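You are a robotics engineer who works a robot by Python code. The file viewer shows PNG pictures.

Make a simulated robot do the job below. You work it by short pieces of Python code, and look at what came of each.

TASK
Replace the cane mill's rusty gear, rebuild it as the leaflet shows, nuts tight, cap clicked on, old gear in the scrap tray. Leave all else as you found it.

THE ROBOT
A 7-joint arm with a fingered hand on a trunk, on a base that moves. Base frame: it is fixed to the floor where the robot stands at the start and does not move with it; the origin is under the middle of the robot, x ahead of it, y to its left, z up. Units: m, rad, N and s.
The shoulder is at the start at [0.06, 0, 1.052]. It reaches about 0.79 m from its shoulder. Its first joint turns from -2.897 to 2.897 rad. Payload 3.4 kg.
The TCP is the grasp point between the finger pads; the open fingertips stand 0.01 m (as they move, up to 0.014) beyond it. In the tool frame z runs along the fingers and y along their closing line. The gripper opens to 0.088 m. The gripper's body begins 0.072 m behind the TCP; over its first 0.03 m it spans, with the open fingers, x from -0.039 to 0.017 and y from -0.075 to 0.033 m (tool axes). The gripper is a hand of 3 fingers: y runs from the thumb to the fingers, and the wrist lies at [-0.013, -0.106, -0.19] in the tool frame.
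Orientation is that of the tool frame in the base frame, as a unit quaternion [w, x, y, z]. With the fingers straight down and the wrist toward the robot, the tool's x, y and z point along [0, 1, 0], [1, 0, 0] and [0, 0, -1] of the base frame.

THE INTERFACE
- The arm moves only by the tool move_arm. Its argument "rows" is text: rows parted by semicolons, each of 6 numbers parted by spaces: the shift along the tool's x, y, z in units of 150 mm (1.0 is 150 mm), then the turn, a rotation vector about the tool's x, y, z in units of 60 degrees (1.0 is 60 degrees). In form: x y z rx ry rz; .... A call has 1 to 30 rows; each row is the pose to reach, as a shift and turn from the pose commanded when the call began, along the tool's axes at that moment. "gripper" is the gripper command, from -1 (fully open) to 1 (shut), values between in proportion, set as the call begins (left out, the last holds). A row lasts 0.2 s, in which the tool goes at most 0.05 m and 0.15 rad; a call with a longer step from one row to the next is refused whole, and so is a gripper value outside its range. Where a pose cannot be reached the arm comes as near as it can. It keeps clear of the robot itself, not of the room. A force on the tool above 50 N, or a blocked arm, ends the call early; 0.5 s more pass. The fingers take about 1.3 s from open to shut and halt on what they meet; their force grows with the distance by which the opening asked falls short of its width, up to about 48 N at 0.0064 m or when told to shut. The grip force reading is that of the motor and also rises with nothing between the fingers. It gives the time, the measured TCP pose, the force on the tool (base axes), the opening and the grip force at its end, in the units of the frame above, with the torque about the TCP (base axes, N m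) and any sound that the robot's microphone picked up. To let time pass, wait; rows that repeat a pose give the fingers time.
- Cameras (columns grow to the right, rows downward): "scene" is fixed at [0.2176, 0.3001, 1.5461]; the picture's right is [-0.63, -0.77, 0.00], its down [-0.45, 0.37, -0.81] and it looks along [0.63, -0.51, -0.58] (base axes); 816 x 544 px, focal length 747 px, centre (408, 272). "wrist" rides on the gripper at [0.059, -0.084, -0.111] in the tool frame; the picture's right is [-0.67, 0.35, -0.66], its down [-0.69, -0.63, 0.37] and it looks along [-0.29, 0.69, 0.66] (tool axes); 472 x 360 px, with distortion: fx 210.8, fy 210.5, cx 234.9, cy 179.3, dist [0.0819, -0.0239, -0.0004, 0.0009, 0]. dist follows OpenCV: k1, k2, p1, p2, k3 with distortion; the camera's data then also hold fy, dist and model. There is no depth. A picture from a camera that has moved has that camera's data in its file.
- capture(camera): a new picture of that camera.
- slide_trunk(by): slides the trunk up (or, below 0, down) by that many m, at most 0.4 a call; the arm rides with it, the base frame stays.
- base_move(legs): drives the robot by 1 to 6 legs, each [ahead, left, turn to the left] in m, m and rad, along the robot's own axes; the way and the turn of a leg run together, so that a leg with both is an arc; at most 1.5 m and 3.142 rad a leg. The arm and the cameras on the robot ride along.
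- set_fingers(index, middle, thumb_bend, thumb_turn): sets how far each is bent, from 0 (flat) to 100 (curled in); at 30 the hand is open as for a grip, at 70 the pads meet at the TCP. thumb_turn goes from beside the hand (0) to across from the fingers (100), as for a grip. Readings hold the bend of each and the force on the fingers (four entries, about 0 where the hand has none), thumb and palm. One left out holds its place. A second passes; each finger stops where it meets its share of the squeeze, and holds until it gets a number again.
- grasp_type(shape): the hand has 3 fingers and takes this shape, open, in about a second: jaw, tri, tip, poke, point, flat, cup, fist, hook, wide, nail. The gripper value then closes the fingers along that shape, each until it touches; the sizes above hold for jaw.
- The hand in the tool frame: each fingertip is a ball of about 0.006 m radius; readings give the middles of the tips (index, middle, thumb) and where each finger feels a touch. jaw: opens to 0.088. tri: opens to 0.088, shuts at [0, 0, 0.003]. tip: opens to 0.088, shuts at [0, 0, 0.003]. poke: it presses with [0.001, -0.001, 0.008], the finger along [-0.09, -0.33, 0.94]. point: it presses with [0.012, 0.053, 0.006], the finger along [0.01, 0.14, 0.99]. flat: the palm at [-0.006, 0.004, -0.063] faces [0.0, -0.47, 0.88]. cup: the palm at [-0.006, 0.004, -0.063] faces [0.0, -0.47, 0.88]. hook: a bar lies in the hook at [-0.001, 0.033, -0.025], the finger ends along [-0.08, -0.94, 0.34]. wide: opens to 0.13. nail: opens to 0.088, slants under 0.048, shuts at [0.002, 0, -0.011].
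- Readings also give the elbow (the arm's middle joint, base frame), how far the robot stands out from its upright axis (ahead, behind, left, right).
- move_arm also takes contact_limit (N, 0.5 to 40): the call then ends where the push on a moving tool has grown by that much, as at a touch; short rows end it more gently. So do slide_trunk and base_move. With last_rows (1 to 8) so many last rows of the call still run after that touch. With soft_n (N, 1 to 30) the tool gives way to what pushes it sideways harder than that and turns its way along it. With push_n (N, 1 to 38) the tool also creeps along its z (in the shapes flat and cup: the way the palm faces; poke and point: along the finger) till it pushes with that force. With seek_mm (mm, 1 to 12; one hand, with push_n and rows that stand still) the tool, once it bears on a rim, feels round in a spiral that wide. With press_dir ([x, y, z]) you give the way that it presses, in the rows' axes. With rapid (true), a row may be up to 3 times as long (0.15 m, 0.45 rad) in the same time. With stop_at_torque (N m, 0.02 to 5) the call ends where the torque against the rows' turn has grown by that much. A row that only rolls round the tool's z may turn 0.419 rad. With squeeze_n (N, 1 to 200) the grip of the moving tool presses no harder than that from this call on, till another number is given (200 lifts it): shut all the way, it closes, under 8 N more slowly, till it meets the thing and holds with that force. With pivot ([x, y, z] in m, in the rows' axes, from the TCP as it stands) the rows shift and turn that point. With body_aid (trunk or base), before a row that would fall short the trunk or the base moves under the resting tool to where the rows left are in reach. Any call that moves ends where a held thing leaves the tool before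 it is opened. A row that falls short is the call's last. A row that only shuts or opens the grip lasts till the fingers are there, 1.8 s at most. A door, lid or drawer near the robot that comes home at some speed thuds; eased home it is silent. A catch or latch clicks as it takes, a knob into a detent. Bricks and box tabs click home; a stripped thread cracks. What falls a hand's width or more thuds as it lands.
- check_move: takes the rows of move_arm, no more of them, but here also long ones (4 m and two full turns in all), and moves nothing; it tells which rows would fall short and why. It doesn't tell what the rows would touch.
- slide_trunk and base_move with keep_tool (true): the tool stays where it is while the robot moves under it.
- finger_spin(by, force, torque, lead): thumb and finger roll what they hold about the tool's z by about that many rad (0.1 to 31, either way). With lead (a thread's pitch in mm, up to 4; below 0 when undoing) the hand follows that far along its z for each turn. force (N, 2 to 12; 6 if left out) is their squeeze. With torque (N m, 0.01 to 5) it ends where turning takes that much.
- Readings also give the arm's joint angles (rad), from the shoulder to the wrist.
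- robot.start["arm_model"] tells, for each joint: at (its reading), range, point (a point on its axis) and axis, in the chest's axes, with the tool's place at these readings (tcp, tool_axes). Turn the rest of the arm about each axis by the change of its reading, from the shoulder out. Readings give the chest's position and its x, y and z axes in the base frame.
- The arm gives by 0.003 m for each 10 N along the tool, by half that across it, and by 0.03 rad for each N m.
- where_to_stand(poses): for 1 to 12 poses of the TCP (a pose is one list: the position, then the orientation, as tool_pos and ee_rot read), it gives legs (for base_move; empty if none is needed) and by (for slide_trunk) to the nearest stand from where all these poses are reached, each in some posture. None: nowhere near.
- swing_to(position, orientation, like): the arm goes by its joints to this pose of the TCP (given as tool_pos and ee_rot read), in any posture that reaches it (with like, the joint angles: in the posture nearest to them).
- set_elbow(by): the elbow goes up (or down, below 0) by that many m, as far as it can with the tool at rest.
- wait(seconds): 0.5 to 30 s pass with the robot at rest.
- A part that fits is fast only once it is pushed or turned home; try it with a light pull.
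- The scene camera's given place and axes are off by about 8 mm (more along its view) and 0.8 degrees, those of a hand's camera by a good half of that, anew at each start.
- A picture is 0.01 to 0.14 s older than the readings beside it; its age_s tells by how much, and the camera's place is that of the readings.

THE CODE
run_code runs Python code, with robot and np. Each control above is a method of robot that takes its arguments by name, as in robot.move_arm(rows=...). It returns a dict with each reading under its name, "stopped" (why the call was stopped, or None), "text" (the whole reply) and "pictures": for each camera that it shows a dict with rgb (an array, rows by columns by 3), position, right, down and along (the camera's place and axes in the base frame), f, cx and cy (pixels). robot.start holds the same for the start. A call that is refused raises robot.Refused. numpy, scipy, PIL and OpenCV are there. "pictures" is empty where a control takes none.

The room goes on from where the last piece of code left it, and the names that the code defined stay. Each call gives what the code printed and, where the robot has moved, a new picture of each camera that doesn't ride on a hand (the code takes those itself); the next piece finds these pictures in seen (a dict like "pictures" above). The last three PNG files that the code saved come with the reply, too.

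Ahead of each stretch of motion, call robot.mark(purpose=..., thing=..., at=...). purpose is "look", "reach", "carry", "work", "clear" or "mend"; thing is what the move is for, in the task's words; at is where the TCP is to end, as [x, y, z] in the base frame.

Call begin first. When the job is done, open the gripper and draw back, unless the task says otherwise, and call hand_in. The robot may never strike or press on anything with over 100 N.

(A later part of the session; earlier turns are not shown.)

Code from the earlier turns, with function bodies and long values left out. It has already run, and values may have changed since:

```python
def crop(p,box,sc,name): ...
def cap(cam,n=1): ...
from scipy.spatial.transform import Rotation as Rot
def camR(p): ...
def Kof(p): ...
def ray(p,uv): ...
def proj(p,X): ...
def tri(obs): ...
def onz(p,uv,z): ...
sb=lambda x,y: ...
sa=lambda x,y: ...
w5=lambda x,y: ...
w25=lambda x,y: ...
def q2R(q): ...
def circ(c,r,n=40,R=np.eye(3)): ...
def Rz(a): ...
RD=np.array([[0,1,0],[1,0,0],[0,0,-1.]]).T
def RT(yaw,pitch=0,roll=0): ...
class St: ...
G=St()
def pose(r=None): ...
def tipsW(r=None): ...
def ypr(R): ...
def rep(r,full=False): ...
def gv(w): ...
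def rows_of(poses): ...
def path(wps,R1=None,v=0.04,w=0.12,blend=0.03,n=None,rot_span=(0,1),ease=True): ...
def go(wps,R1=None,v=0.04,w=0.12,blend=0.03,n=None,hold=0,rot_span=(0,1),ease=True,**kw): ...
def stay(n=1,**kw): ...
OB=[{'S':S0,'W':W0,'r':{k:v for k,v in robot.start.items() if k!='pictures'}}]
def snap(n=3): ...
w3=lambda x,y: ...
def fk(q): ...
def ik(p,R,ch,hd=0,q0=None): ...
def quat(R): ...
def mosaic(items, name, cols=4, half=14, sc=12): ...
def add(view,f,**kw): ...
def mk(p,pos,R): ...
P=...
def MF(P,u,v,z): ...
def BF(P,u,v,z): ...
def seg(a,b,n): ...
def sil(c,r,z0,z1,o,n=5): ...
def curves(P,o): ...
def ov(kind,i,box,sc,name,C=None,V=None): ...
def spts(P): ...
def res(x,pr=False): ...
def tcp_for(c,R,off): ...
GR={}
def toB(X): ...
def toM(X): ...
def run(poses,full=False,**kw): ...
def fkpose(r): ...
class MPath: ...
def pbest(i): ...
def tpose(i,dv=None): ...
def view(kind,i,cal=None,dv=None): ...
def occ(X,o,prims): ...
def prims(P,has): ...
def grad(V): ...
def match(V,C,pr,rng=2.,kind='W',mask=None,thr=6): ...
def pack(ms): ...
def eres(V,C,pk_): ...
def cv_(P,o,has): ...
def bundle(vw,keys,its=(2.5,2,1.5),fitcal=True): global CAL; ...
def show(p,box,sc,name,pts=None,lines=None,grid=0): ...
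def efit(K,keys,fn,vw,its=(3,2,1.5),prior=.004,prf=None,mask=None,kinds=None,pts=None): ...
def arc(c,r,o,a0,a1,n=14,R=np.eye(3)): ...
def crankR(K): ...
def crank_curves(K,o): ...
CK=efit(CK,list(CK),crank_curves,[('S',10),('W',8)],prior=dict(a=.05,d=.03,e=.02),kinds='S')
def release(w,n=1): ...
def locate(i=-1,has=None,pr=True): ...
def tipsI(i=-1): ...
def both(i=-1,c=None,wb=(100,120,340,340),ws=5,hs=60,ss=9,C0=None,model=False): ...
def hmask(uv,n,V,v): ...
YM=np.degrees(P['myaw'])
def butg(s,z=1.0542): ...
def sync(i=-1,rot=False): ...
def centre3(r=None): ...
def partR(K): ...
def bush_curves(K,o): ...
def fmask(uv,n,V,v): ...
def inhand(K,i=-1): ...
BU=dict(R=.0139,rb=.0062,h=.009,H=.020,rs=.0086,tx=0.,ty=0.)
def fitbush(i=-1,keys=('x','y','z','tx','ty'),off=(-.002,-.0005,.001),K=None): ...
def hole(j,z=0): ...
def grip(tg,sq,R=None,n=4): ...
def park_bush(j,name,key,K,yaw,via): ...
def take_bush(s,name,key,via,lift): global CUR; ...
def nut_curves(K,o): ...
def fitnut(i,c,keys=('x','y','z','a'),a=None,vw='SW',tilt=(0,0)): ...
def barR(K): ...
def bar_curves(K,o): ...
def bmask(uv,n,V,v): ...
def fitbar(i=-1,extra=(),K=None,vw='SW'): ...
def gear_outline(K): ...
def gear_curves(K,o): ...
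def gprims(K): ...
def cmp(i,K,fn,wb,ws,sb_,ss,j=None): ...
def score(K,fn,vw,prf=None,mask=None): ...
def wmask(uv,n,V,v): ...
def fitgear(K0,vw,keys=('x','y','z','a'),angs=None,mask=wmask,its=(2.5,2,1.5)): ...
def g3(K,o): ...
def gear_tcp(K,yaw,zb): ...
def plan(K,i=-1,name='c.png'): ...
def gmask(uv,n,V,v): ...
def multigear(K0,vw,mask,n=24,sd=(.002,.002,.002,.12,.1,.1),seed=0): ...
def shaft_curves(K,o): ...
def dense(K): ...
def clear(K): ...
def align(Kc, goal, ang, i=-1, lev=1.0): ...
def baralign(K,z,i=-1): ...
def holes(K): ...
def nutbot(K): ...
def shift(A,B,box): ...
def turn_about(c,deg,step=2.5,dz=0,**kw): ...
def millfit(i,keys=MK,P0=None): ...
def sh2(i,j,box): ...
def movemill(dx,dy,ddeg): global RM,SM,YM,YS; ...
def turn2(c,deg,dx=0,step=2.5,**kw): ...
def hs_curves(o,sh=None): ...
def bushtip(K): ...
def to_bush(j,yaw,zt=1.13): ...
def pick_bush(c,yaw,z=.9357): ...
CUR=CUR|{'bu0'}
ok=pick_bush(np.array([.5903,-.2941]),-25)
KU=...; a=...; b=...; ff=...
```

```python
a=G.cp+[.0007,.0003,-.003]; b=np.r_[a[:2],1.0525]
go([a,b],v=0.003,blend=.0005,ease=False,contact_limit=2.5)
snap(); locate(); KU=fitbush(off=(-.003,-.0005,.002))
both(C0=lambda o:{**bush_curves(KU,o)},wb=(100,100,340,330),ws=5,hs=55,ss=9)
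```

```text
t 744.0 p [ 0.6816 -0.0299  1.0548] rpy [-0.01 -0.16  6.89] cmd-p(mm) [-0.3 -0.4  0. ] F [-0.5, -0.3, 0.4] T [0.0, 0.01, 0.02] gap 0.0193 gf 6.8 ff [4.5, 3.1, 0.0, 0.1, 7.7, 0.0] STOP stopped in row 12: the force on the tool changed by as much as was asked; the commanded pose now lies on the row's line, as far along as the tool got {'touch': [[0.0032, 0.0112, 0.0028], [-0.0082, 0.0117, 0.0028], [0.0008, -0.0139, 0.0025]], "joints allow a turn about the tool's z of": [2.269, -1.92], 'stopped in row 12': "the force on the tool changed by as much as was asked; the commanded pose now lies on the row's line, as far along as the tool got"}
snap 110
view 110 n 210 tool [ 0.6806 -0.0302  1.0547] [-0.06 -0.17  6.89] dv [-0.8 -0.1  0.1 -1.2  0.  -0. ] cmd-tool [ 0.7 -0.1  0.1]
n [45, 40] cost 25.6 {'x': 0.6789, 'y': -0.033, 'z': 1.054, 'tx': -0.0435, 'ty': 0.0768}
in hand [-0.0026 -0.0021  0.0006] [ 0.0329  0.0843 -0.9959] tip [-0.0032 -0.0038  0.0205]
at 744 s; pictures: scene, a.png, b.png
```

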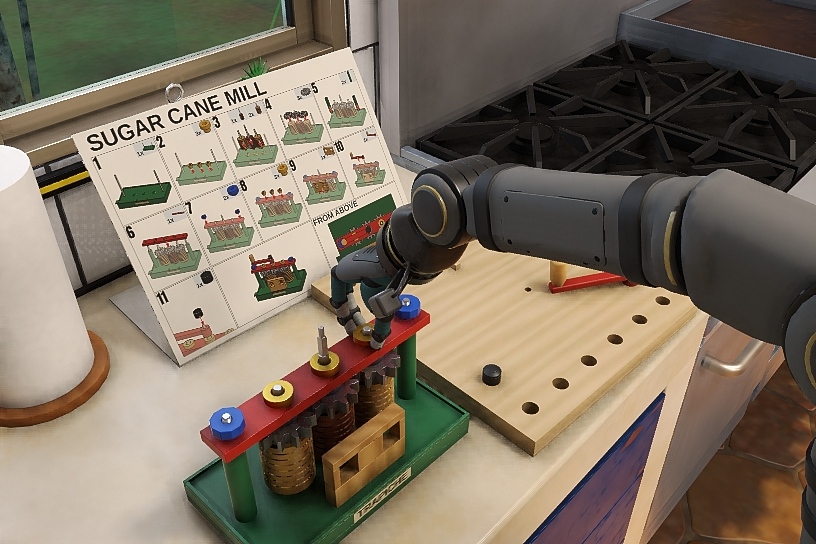

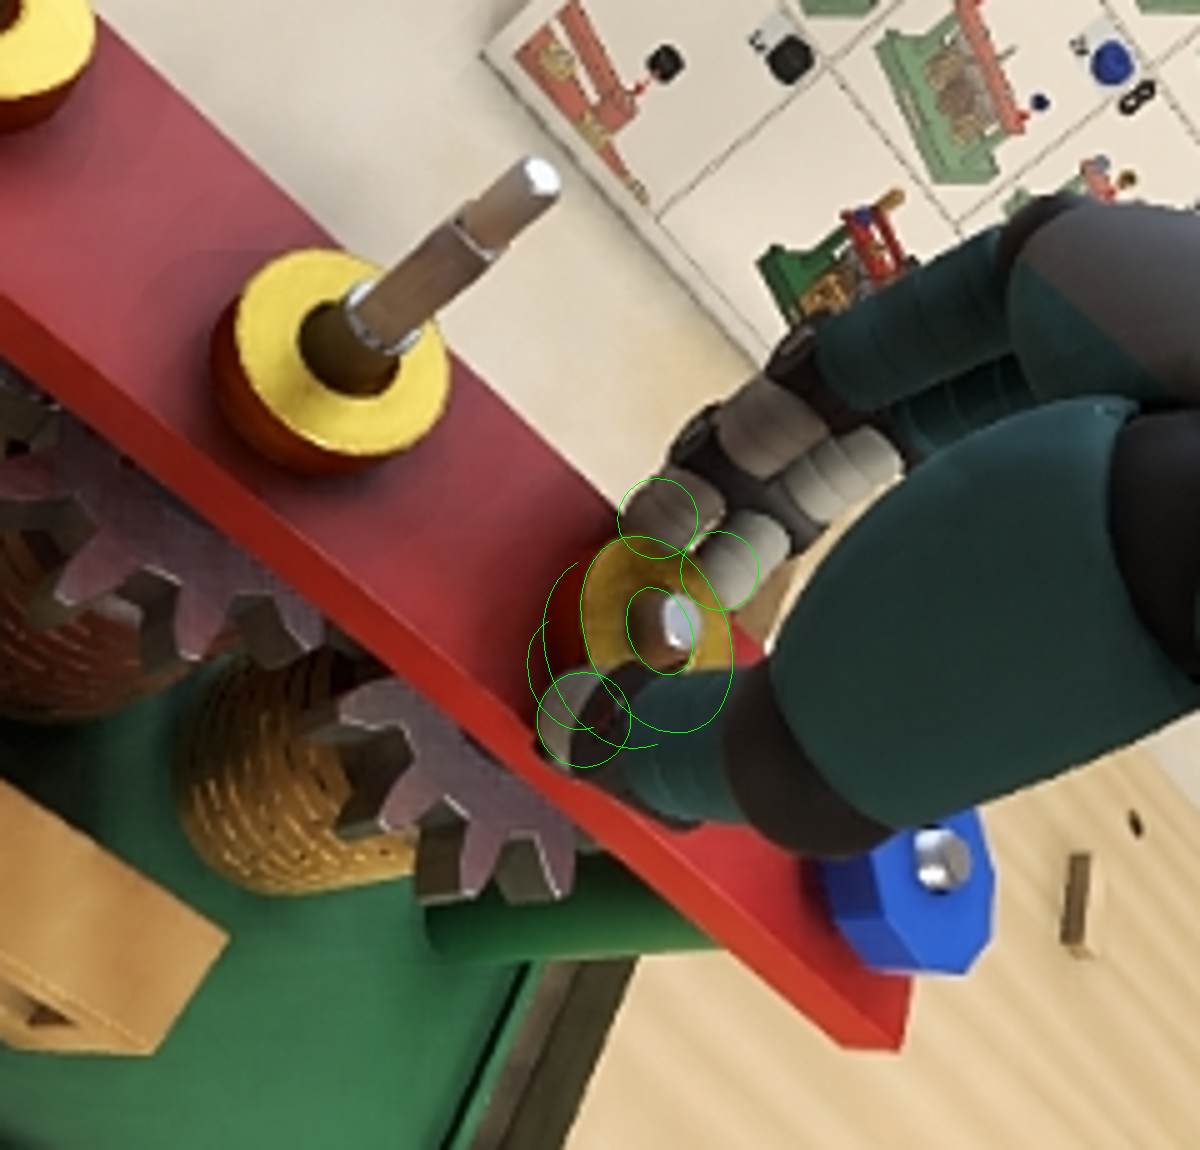

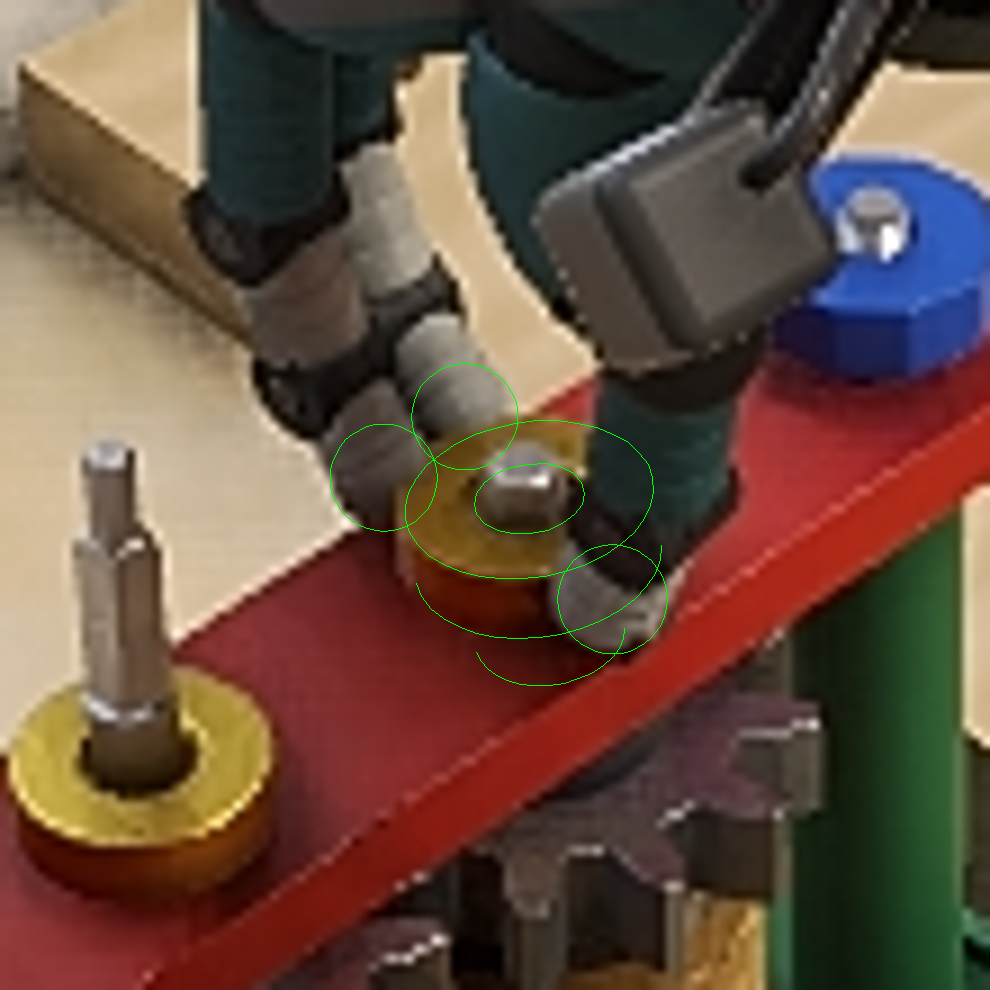

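```python
def sq_curves(K,o):
    ax=np.array([K['ty'],-K['tx'],1.]); c=lambda z:np.array([K['x'],K['y'],1.08])+ax*(z-1.08); C={}
    an=K['a']+np.pi/4+np.arange(5)*np.pi/2; U=np.stack([np.cos(an),np.sin(an),0*an],1)*2**.5*K['s']
    for j in range(4):
        vis=(U[j]+U[j+1])@(o-c(1.07))>0; visp=(U[j]+U[(j-1)%4])@(o-c(1.07))>0
        if vis or visp: C['v%d'%j]=seg(c(1.066)+U[j],c(1.079)+U[j],12)
        if vis: C['t%d'%j]=seg(c(K['z1'])+U[j],c(K['z1'])+U[j+1],6)
    for n,(z0,z1,r) in enumerate([(1.054,1.060,.0048),(1.086,1.093,K['r2'])]):
        for j,l in enumerate(sil(c((z0+z1)/2),r,z0,z1,o,8)): C['s%d%d'%(n,j)]=l+np.outer(l[:,2]-(z0+z1)/2,[ax[0],ax[1],0])
    return C
KQ=dict(x=P['mx'],y=P['my'],tx=0,ty=0,a=np.radians(6),s=.0035,z1=1.082,r2=.0027)
KQ=efit(KQ,['x','y','a','s','z1','r2'],sq_curves,[('S',105),('S',109),('S',110),('W',109),('W',110)],its=(2,1.5,1.5),prior=dict(a=.3),kinds='S'); print(np.degrees(KQ['a']))
V=view('W',110); ov('W',110,(160,125,220,180),18,'a.png',sq_curves(KQ,V['position']))
V=view('S',109); ov('S',109,(300,318,345,372),18,'b.png',sq_curves(KQ,V['position']))
c=GR['crank_park']['cp']; Rc=Rz(-30); h=c+Rc@np.array([0,-.033,.005])
KC=dict(CK,x=h[0],y=h[1],z=.946,a=np.radians(-30),d=np.radians(-5.6),e=0)
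KC=efit(KC,['x','y','z','a','d','e'],crank_curves,[('S',110),('S',109),('W',14),('W',15)],its=(4,3,2,1.5),prior=dict(a=.1,d=.05,e=.03),mask=hmask,kinds='S'); print(np.degrees([KC['a'],KC['d'],KC['e']]))
V=view('S',109); ov('S',109,(535,245,655,305),9,'c.png',crank_curves(KC,V['position']))
```

```text
n [71, 72, 72, 70, 73] cost 84.7 {'x': 0.6733, 'y': 0.0235, 'a': 0.0872, 's': 0.0032, 'z1': 1.0802, 'r2': 0.0027}
4.9973243073421685
n [108, 126, 66, 0] cost 50.3 {'x': 0.6573, 'y': -0.4598, 'z': 0.9459, 'a': -0.5164, 'd': -0.1005, 'e': -0.0011}
[-29.5895  -5.7578  -0.0604]
at 744 s; pictures: a.png, b.png, c.png
```

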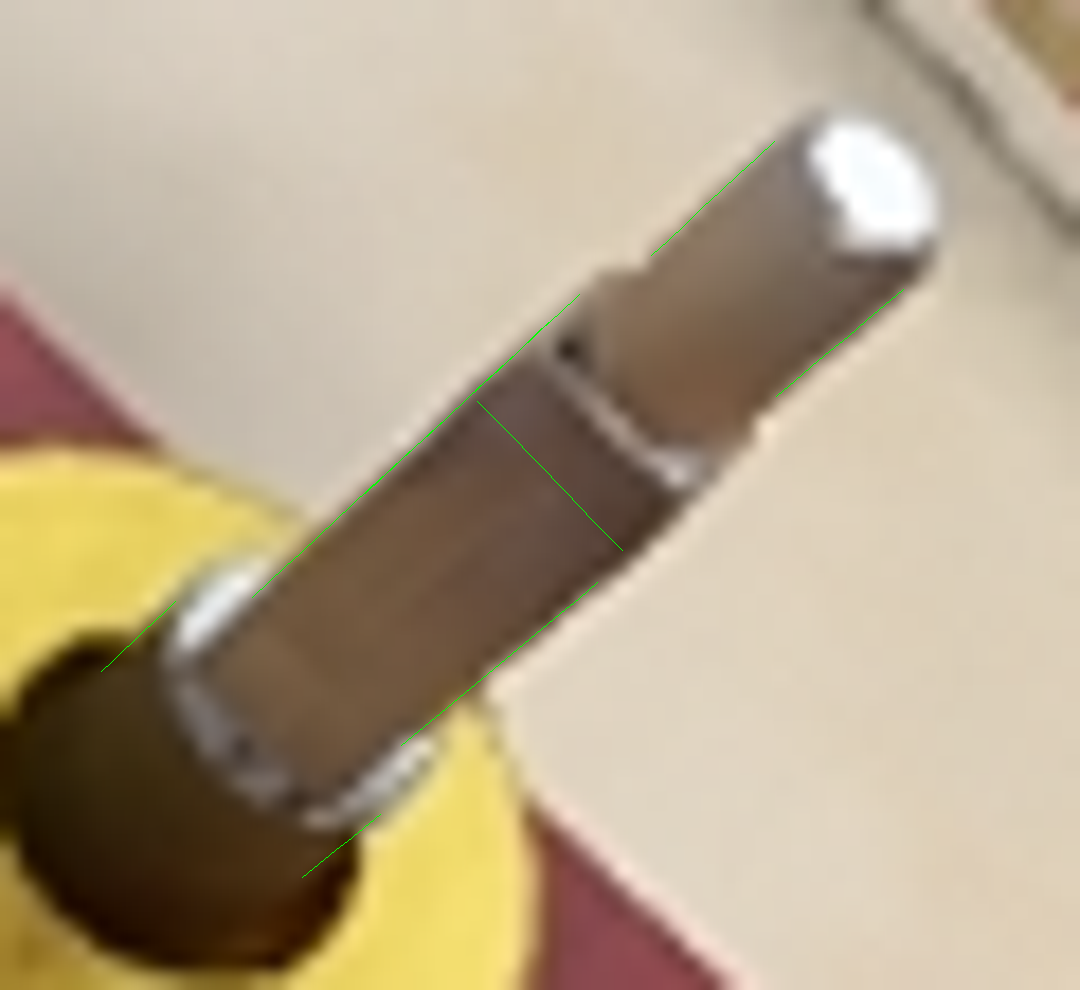

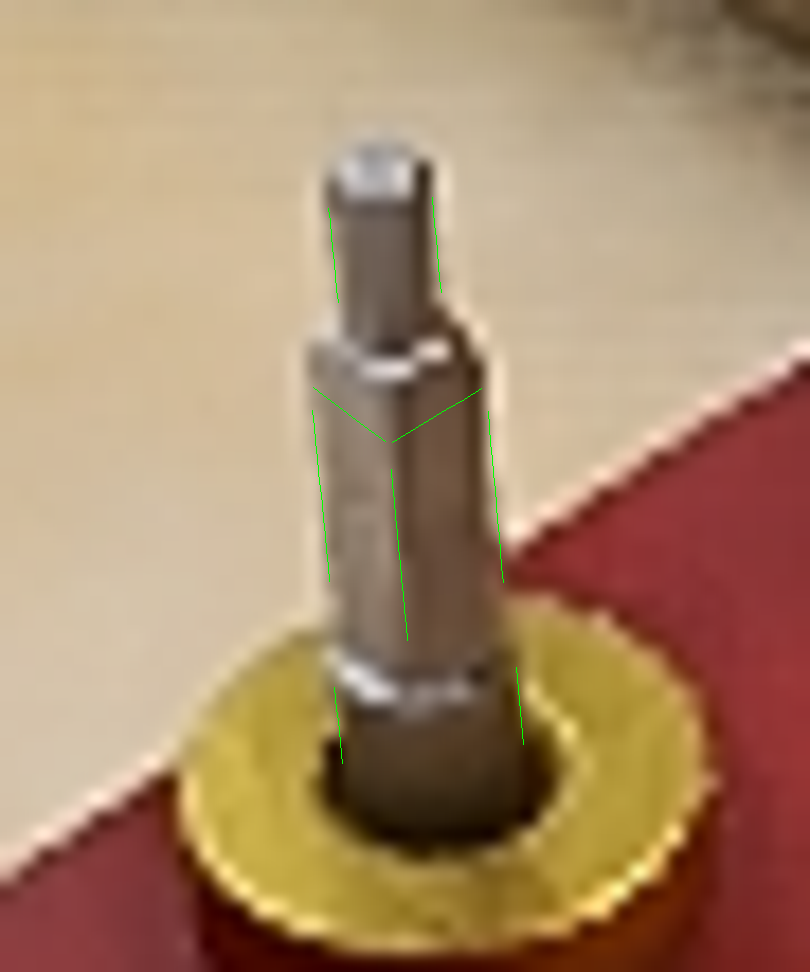

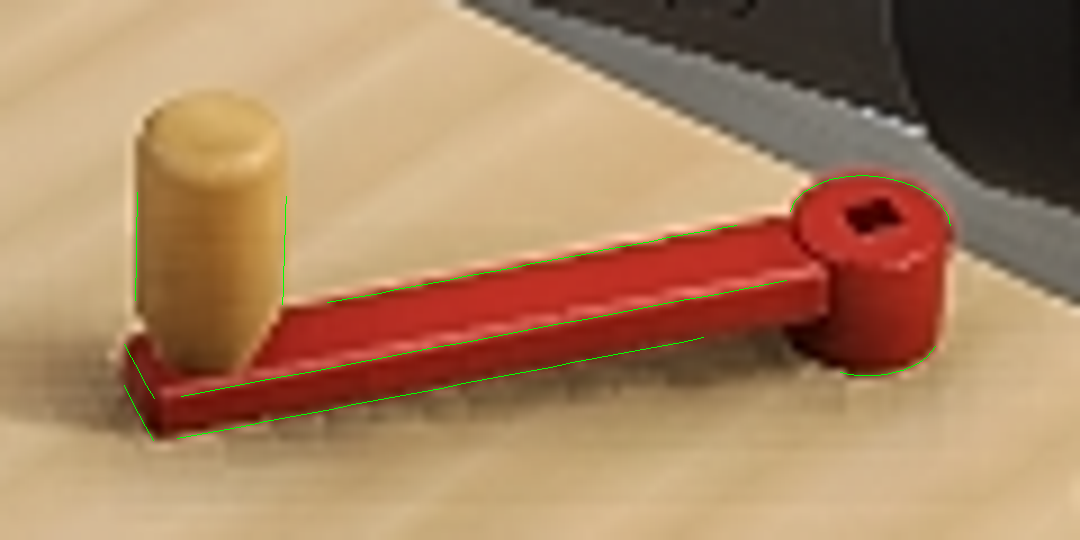

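```python
for k in (11,12,13,14): print(k,OB[k]['r']['tool_pos'],OB[k]['r']['force'],OB[k]['r']['ft_torque'],OB[k]['r']['finger forces'],OB[k]['r']['finger_gap'])
robot.mark(purpose='clear',thing='bushing',at=list(G.cp+[0,0,.05]))
release(0.042); CUR=CUR|{'bu-1'}
def crank_tcp(K,v=.045):
    R=crankR(K); Rt=Rz(np.degrees(K['a']))@Rot.from_euler('x',K['d']).as_matrix()@RD
    return tcp_for(np.array([K['x'],K['y'],K['z']])+R@np.array([0,v,-.0059]),Rt,[-.002,-.0008,.0022]),Rt
tg,Rt=crank_tcp(KC); print(tg,ypr(Rt))
robot.mark(purpose='reach',thing='crank',at=list(tg))
go([np.r_[G.cp[:2],1.105],np.r_[tg[:2]+[0,.005],1.08],tg-Rt[:,2]*.035],Rt,v=0.045,blend=[0.025,0.07],rot_span=(.15,.9),gripper=gv(.038))
snap(); locate(); i=len(OB)-1
KC2=efit(KC,['x','y','z','a','d'],crank_curves,[('S',110),('S',109),('W',i)],its=(4,3,2,1.5),prior=dict(a=.1,d=.05,e=.03),mask=hmask,kinds='S'); print(crank_tcp(KC2)[0])
both(C0=lambda o:crank_curves(KC2,o),wb=(60,40,400,340),ws=3.3,hs=70,ss=7)
```

```text
11 [0.6772, 0.0562, 1.0797] [0.2, 0.1, -0.2] [0.02, -0.03, 0.0] [0.1, 0.1, 0.0, 0.0, 0.0, 0.1] 0.0402
12 [0.6757, 0.0572, 1.0789] [0.0, 0.1, 0.2] [0.01, -0.01, 0.01] [8.4, 4.4, 0.1, 0.0, 12.6, 0.0] 0.0108
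13 [0.6764, 0.0574, 1.1188] [-0.4, 0.1, -1.1] [-0.04, -0.01, -0.01] [9.0, 4.7, 0.0, 0.1, 13.7, 0.0] 0.0104
14 [0.6731, -0.4329, 0.942] [-0.3, -0.1, -0.5] [0.01, 0.01, 0.0] [9.0, 4.7, 0.1, 0.0, 14.0, 0.0] 0.0104
t 745.4 p [ 0.682  -0.03    1.0546] rpy [-0.1  -0.24  6.89] cmd-p(mm) [-0.7 -0.3  0.2] F [0.9, 0.0, -0.1] T [-0.03, 0.0, 0.0] gap 0.0414 gf 0.1 ff [0.0, 0.0, 0.0, 0.0, 0.0, 0.0]   {'mean force': [-0.11, 0.2, 0.06], "joints allow a turn about the tool's z of": [2.269, -1.92]}
[ 0.6809 -0.4199  0.9375] [ -5.7578  -0.     -29.5895]
t 749.4 p [ 0.6824 -0.4181  0.9712] rpy [ -5.45  -0.01 -29.53] cmd-p(mm) [0.2 1.3 1.2] F [0.6, 0.0, -0.5] T [0.01, 0.01, -0.01] gap 0.0382 gf 0.0 ff [0.0, 0.0, 0.0, 0.0, 0.1, 0.0]   {"joints allow a turn about the tool's z of": [1.571, -1.047]}
snap 111
view 111 n 46 tool [ 0.6829 -0.4172  0.9707] [ -5.46  -0.05 -29.49] dv [ 0.3  0.6 -0.7  0.4 -0.2  0.4] cmd-tool [-0.3  0.4  1.7]
n [107, 126, 70] cost 50.0 {'x': 0.657, 'y': -0.4594, 'z': 0.9463, 'a': -0.5157, 'd': -0.0991}
[ 0.6805 -0.4194  0.938 ]
at 749 s; pictures: scene, a.png, b.png
```

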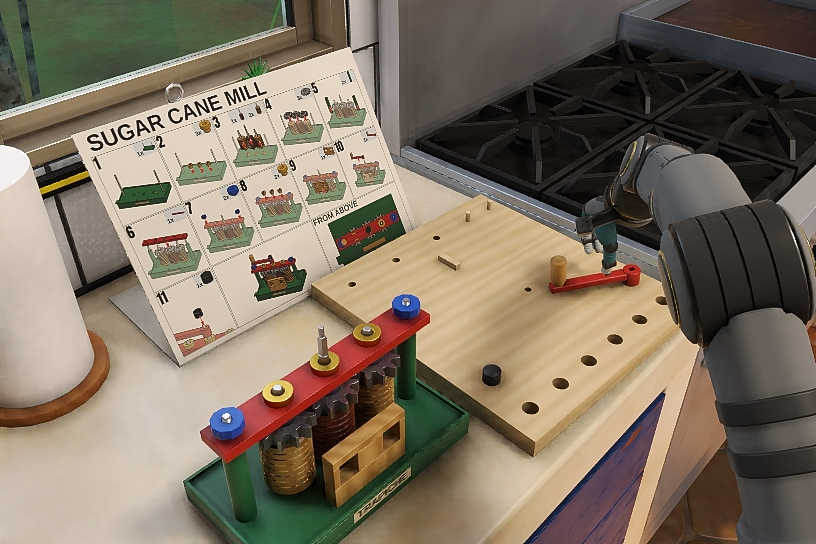

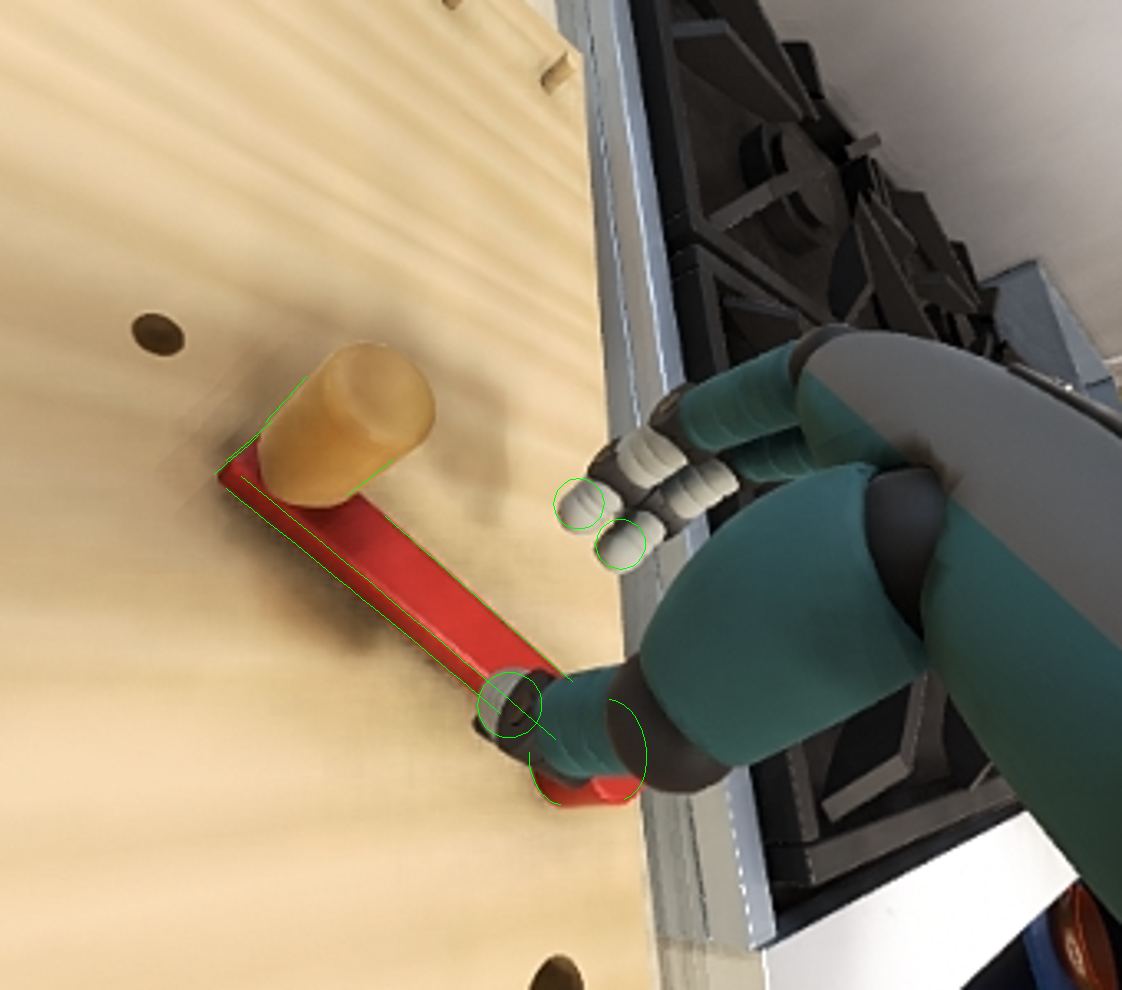

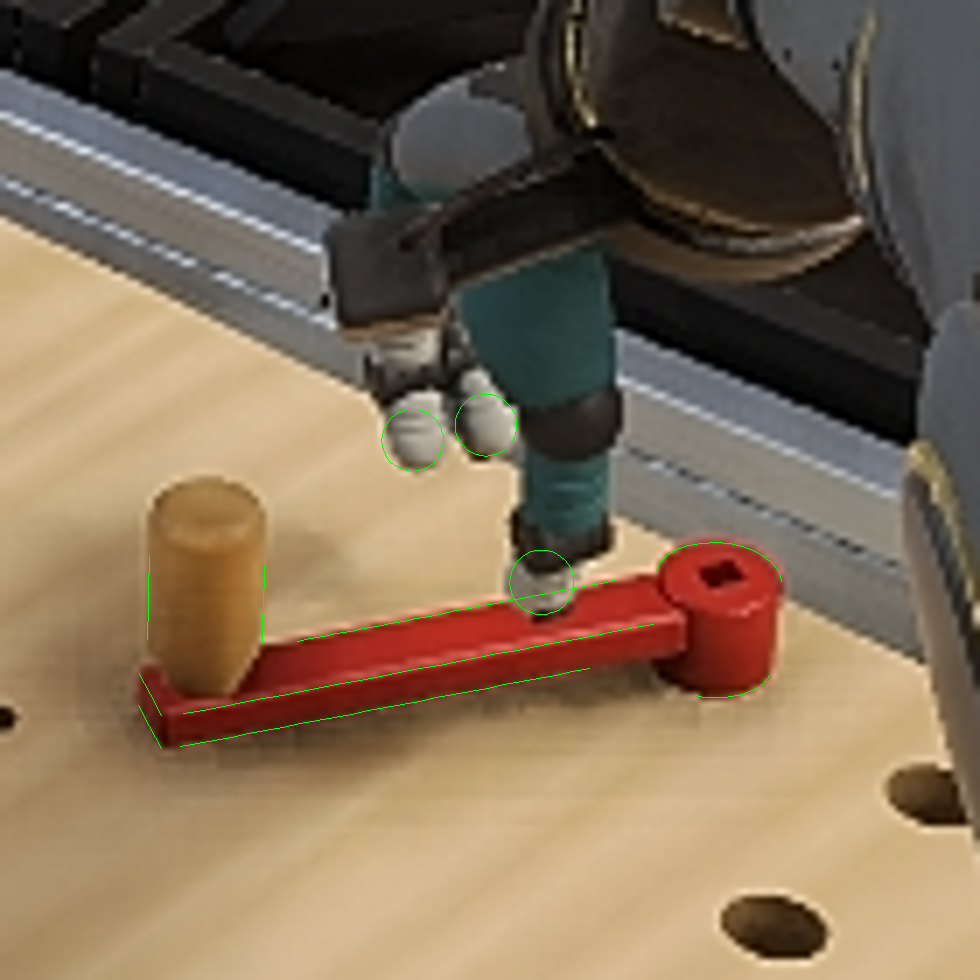

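```python
tg,Rt=crank_tcp(KC2); sync()
go([tg-Rt[:,2]*.012,tg+[0,0,.0004]],Rt,v=0.009,blend=.004,gripper=gv(0.030))
snap(); sync()
ok=grip(tg,16,n=5); print(ok); snap(); locate(); i=len(OB)-1
def fitcrank(K,i=-1,keys=('x','y','z','a','d','e')):
    i=i%len(OB); K=efit(K,list(keys),crank_curves,[('S',i),('W',i)],its=(4,3,2,1.5),prior=dict(a=.05,d=.05,e=.04),mask=hmask,kinds='S')
    p,R=tpose(i); print('in hand',R.T@(np.array([K['x'],K['y'],K['z']])-p),'deg',np.degrees([K['a'],K['d'],K['e']]).round(2),'hand',ypr(R).round(2)); return K
def carried(K,i,j=-1):
    p0,R0=tpose(i); p1,R1=tpose(j); Q=R1@R0.T; c=p1+Q@(np.array([K['x'],K['y'],K['z']])-p0); e=Rot.from_matrix(Q@crankR(K)).as_euler('ZXY')
    return dict(K,x=c[0],y=c[1],z=c[2],a=e[0],d=e[1],e=e[2])
KC3=fitcrank(KC2); iC=i
ff=G.r['finger forces']
if ok and min(ff[0],ff[1])>1.5:
    robot.mark(purpose='carry',thing='crank',at=[.669,.068,1.08])
    go(G.cp+[0,0,.03],RT(-29.5,0,0),v=0.01,rot_span=(.2,1)); snap(); locate(); KC4=fitcrank(carried(KC3,iC)); iC=len(OB)-1
else: KC4=KC3
both(C0=lambda o:crank_curves(KC4,o),wb=(60,40,400,340),ws=3.3,hs=70,ss=7)
```

```text
view 111 n 45 tool [ 0.6829 -0.4172  0.9707] [ -5.46  -0.05 -29.49] dv [ 0.3  0.6 -0.7  0.4 -0.2  0.4] cmd-tool [-0.3  0.4  1.7]
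t 750.8 p [ 0.6804 -0.4186  0.9395] rpy [ -5.45  -0.01 -29.53] cmd-p(mm) [ 0.1 -0.8 -1.1] F [0.2, 0.5, 0.6] T [0.01, 0.0, 0.02] gap 0.0308 gf 0.1 ff [0.0, 0.0, 0.0, 0.1, 0.1, 0.0]   {"joints allow a turn about the tool's z of": [1.571, -1.047]}
snap 112
view 112 n 37 tool [ 0.6803 -0.4186  0.9392] [ -5.54  -0.02 -29.52] dv [-0.1  0.1 -0.5  0.   0.1  0.3] cmd-tool [ 0.3 -0.8 -0.8]
t 752.4 p [ 0.6806 -0.419   0.9368] rpy [ -5.45  -0.01 -29.53] cmd-p(mm) [-0.1 -0.4  1.2] F [-0.1, -0.2, 0.1] T [0.03, 0.03, -0.01] gap 0.0119 gf 15.9 ff [9.1, 4.8, 0.1, 0.0, 14.1, 0.1]   {'mean force': [0.16, -0.06, -0.1], 'touch': [[0.0046, 0.0063, 0.0034], [-0.0092, 0.0056, 0.0027], [0.001, -0.0101, 0.003]], "joints allow a turn about the tool's z of": [1.571, -1.047]}
True
snap 113
view 113 n 36 tool [ 0.6809 -0.4189  0.9374] [ -5.45   0.01 -29.48] dv [-0.3 -0.  -0.1 -0.1  0.2  0.2] cmd-tool [-0.4 -0.5  0.6]
n [90, 53] cost 27.2 {'x': 0.6579, 'y': -0.4601, 'z': 0.9454, 'a': -0.508, 'd': -0.0923, 'e': 0.0161}
in hand [-0.0477  0.0002 -0.0035] deg [-29.11  -5.29   0.92] hand [ -5.45   0.01 -29.48]
t 753.9 p [ 0.6796 -0.4202  0.9679] rpy [  0.26  -0.02 -29.49] cmd-p(mm) [0.9 0.8 0.1] F [0.2, -0.4, -0.1] T [-0.01, 0.01, -0.02] gap 0.0115 gf 15.9 ff [9.8, 4.8, 0.0, 0.0, 14.4, 0.1]   {'touch': [[0.0023, 0.007, 0.0035], [-0.0076, 0.0056, 0.0034], [0.0005, -0.0102, 0.002]], "joints allow a turn about the tool's z of": [1.571, -1.047]}
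snap 114
view 114 n 52 tool [ 0.6806 -0.4193  0.9684] [  0.22   0.01 -29.52] dv [ 0.   0.5 -0.5  0.3  0.5  0.6] cmd-tool [-0.  -0.1 -0.4]
n [91, 45] cost 26.4 {'x': 0.6544, 'y': -0.4595, 'z': 0.9744, 'a': -0.5689, 'd': -0.0442, 'e': 0.0266}
in hand [-0.0478 -0.0029 -0.0062] deg [-32.59  -2.53   1.52] hand [  0.22   0.01 -29.52]
at 754 s; pictures: scene, a.png, b.png
```

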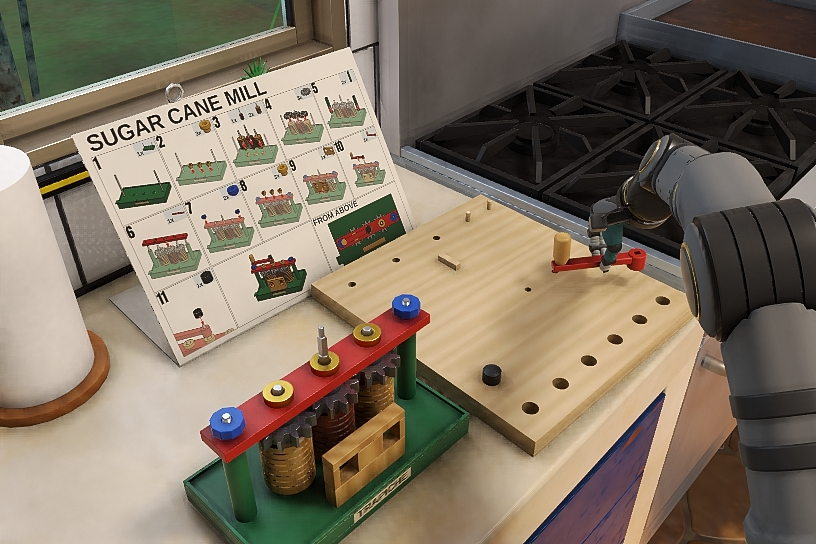

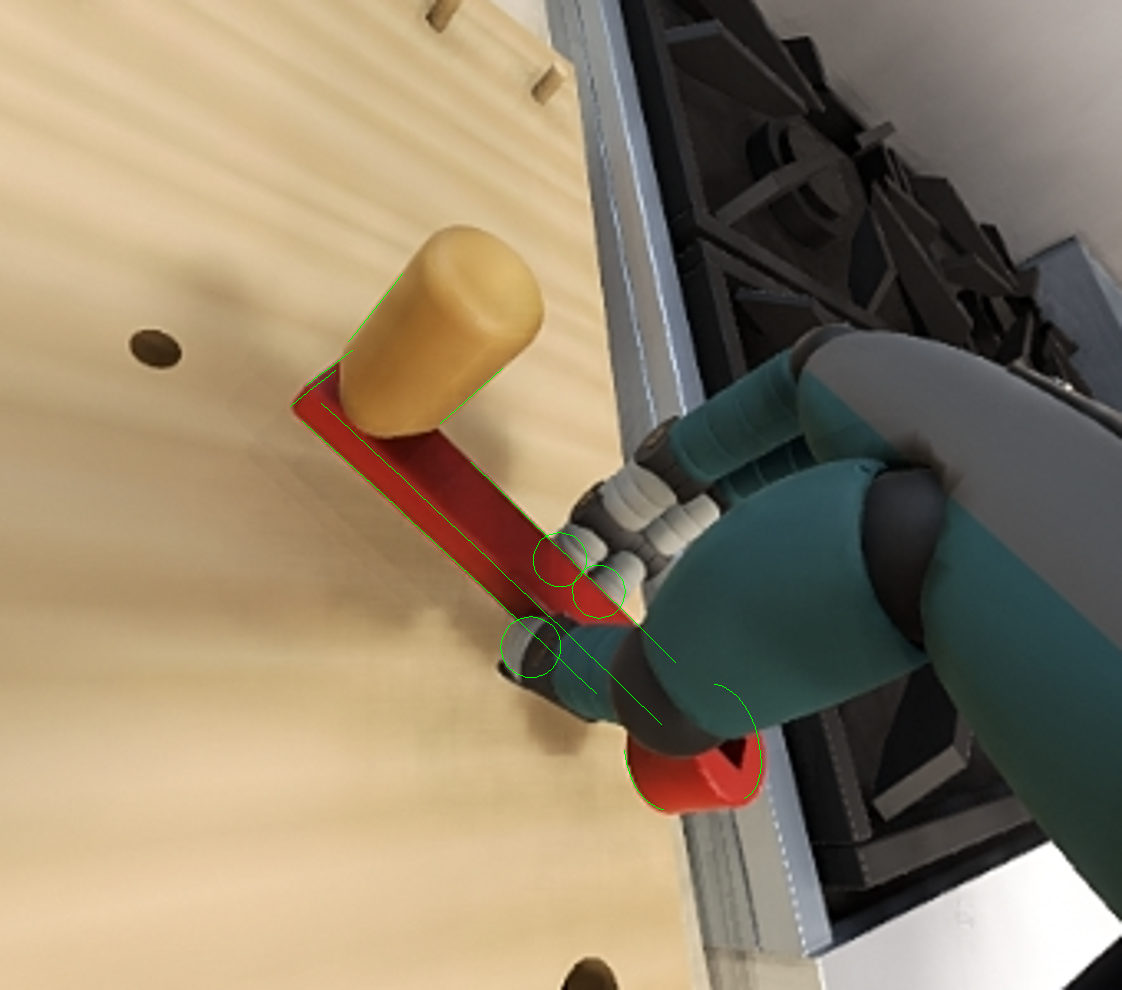

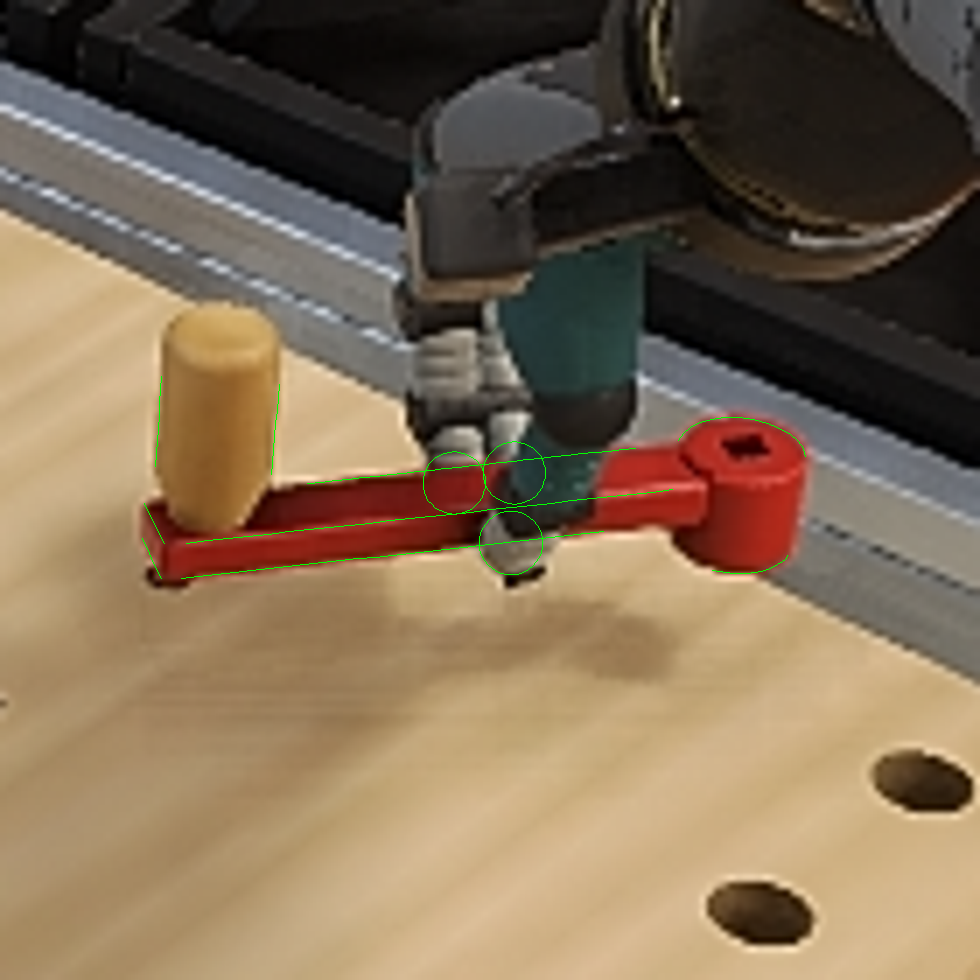

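```python
def crank_align(K,goal,a,d=0,i=-1):
    p,R=tpose(i); c=np.array([K['x'],K['y'],K['z']]); Q=crankR(dict(a=np.radians(a),d=np.radians(d),e=0))@crankR(K).T
    return np.array(goal)+Q@(p-c),Q@R
SH=np.array([.6732,.0235]); tg,Rt=crank_align(KC4,np.r_[SH,1.1225],5.5,-.3); print(tg,ypr(Rt))
sync()
go([np.r_[G.cp[:2],1.14],np.r_[tg[:2],1.14],tg],Rt,v=0.035,blend=[0.11,0.02],rot_span=(.15,.85))
snap(); locate(); KC5=fitcrank(carried(KC4,iC)); iC=len(OB)-1
def hubbot(K): return np.array([K['x'],K['y'],K['z']])-crankR(K)[:,2]*K['hh']
print('hub bottom - shaft',((hubbot(KC5)-np.r_[SH,1.0955])*1000).round(1))
both(c=np.r_[SH+[0,.03],1.11],C0=lambda o:{**crank_curves(KC5,o),**sq_curves(KQ,o)},wb=(60,40,400,340),ws=3.3,hs=80,ss=6.5)
```

```text
[0.669  0.0715 1.1183] [ 2.3711 -1.6323  8.5849]
view 114 n 52 tool [ 0.6806 -0.4194  0.9684] [  0.22   0.01 -29.52] dv [ 0.   0.5 -0.5  0.3  0.5  0.5] cmd-tool [-0.  -0.1 -0.4]
t 760.0 p [0.6676 0.0704 1.1195] rpy [ 2.45 -1.98  8.8 ] cmd-p(mm) [ 1.4  1.1 -1.2] F [-0.6, -1.1, -0.2] T [0.0, 0.02, 0.0] gap 0.0102 gf 15.7 ff [9.1, 4.8, 0.1, 0.0, 14.0, 0.0]   {'touch': [[0.0058, 0.0064, 0.0029], [-0.0087, 0.0071, 0.0024], [0.0002, -0.0093, 0.0021]], "joints allow a turn about the tool's z of": [1.745, -1.92]}
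snap 115
view 115 n 299 tool [0.6676 0.0708 1.1195] [ 2.58 -1.93  8.77] dv [-0.2  0.2 -0.2  0.2  0.5  0.1] cmd-tool [ 1.4  0.6 -1.2]
n [91, 58] cost 39.0 {'x': 0.6745, 'y': 0.0234, 'z': 1.1247, 'a': 0.1759, 'd': 0.0056, 'e': 0.0061}
in hand [-0.0477 -0.0003 -0.0073] deg [10.08  0.32  0.35] hand [ 2.58 -1.93  8.77]
hub bottom - shaft [ 1.1 -0.   8.9]
at 760 s; pictures: scene, a.png, b.png
```

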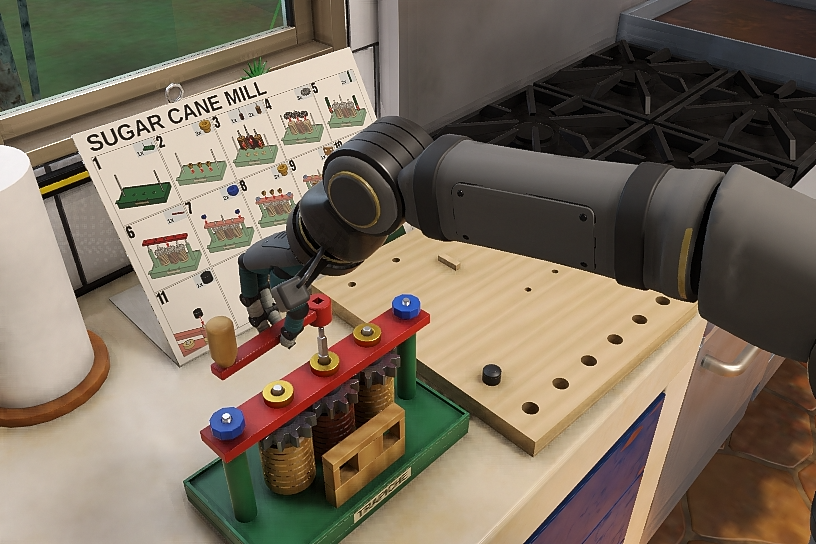

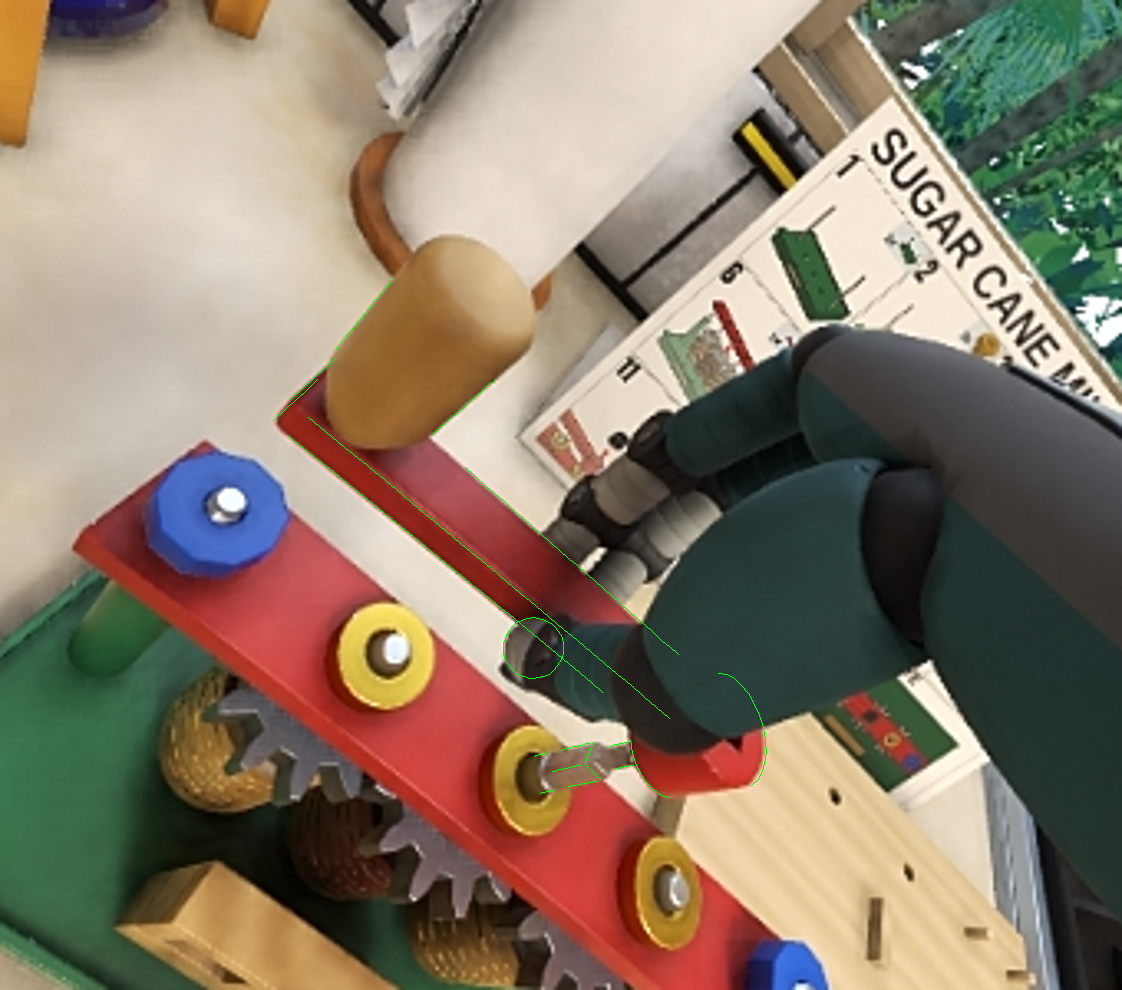

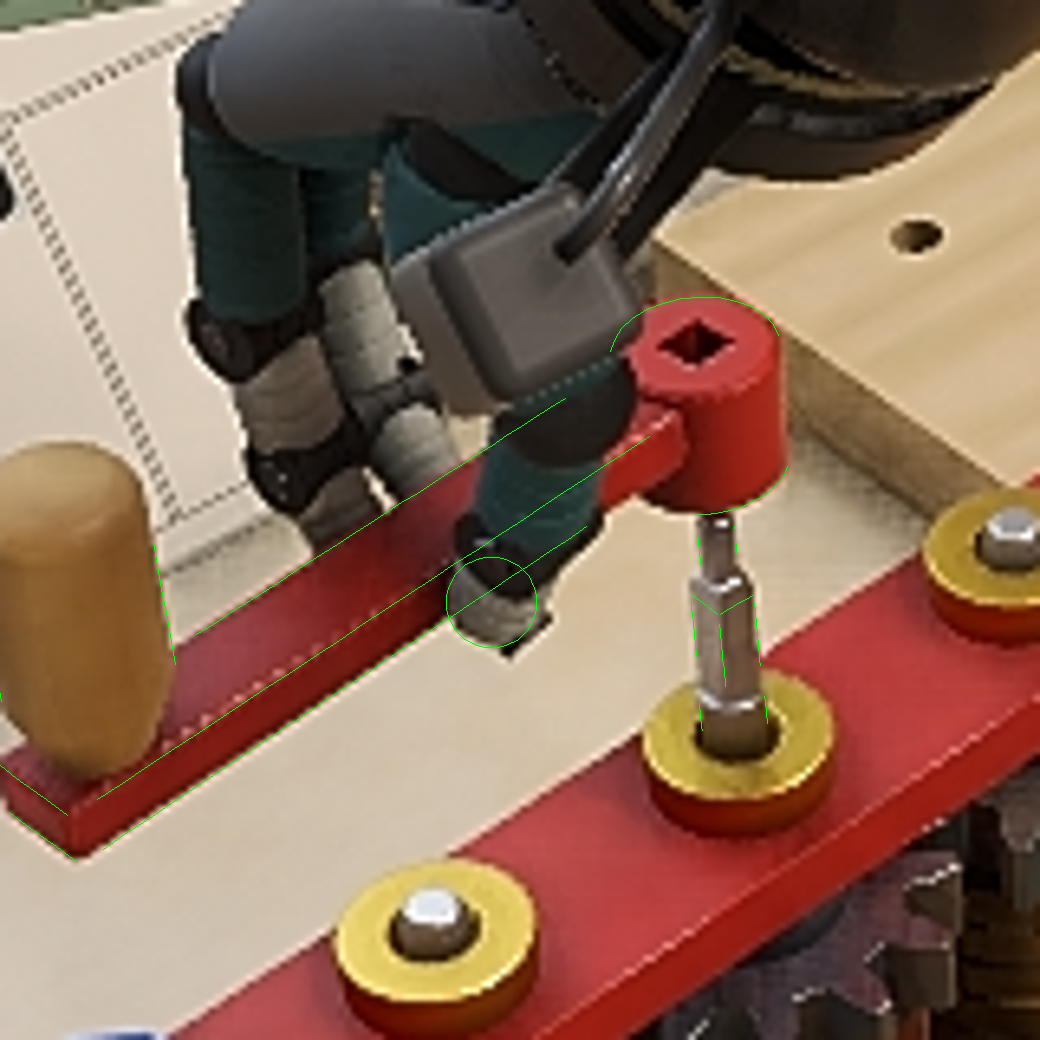

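```python
tg,Rt=crank_align(KC5,np.r_[SH,1.0955+.0203+.001],5.5,-.3); print(tg,ypr(Rt))
p,R=sync(); G.cR=R
go([tg],Rt,n=4,ease=True)
snap(); locate(); KC6=fitcrank(carried(KC5,iC)); iC=len(OB)-1
print('hub bottom - shaft',((hubbot(KC6)-np.r_[SH,1.0955])*1000).round(1))
def hole_sq(K,s=.0038): 
    R=crankR(K); c=np.array([K['x'],K['y'],K['z']]); return np.array([c+R@np.array([a*s,b*s,0]) for a,b in((1,1),(1,-1),(-1,-1),(-1,1),(1,1))])
both(c=np.r_[SH,1.10],C0=lambda o:{**crank_curves(KC6,o),**{'q'+k:v for k,v in sq_curves(KQ,o).items()},'hs':hole_sq(KC6)},wb=(200,200,320,310),ws=9,hs=40,ss=12)
```

```text
[0.6702 0.0713 1.1111] [ 1.9631 -2.2972  4.213 ]
view 115 n 299 tool [0.6676 0.0709 1.1195] [ 2.58 -1.93  8.77] dv [-0.2  0.2 -0.2  0.2  0.6  0.1] cmd-tool [ 1.4  0.6 -1.2]
t 761.3 p [0.6704 0.0704 1.1104] rpy [ 1.87 -2.18  4.1 ] cmd-p(mm) [-0.2  0.9  0.7] F [0.1, -0.3, -0.5] T [0.01, 0.0, -0.02] gap 0.0102 gf 16.0 ff [9.7, 4.8, 0.0, 0.0, 14.5, 0.1]   {'touch': [[0.0065, 0.0069, 0.003], [-0.0088, 0.0065, 0.0029], [0.0021, -0.009, 0.0022]], "joints allow a turn about the tool's z of": [1.745, -2.094]}
snap 116
view 116 n 297 tool [0.6701 0.0709 1.1105] [ 1.92 -2.27  3.94] dv [-0.1  0.4 -0.2 -0.4 -1.6 -1.2] cmd-tool [0.  0.4 0.6]
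n [90, 56] cost 44.2 {'x': 0.6714, 'y': 0.0238, 'z': 1.1169, 'a': 0.0464, 'd': -0.0195, 'e': 0.0176}
in hand [-0.0468 -0.0017 -0.008 ] deg [ 2.66 -1.11  1.01] hand [ 1.92 -2.27  3.94]
hub bottom - shaft [-2.2 -0.1  1.1]
at 761 s; pictures: scene, a.png, b.png
```

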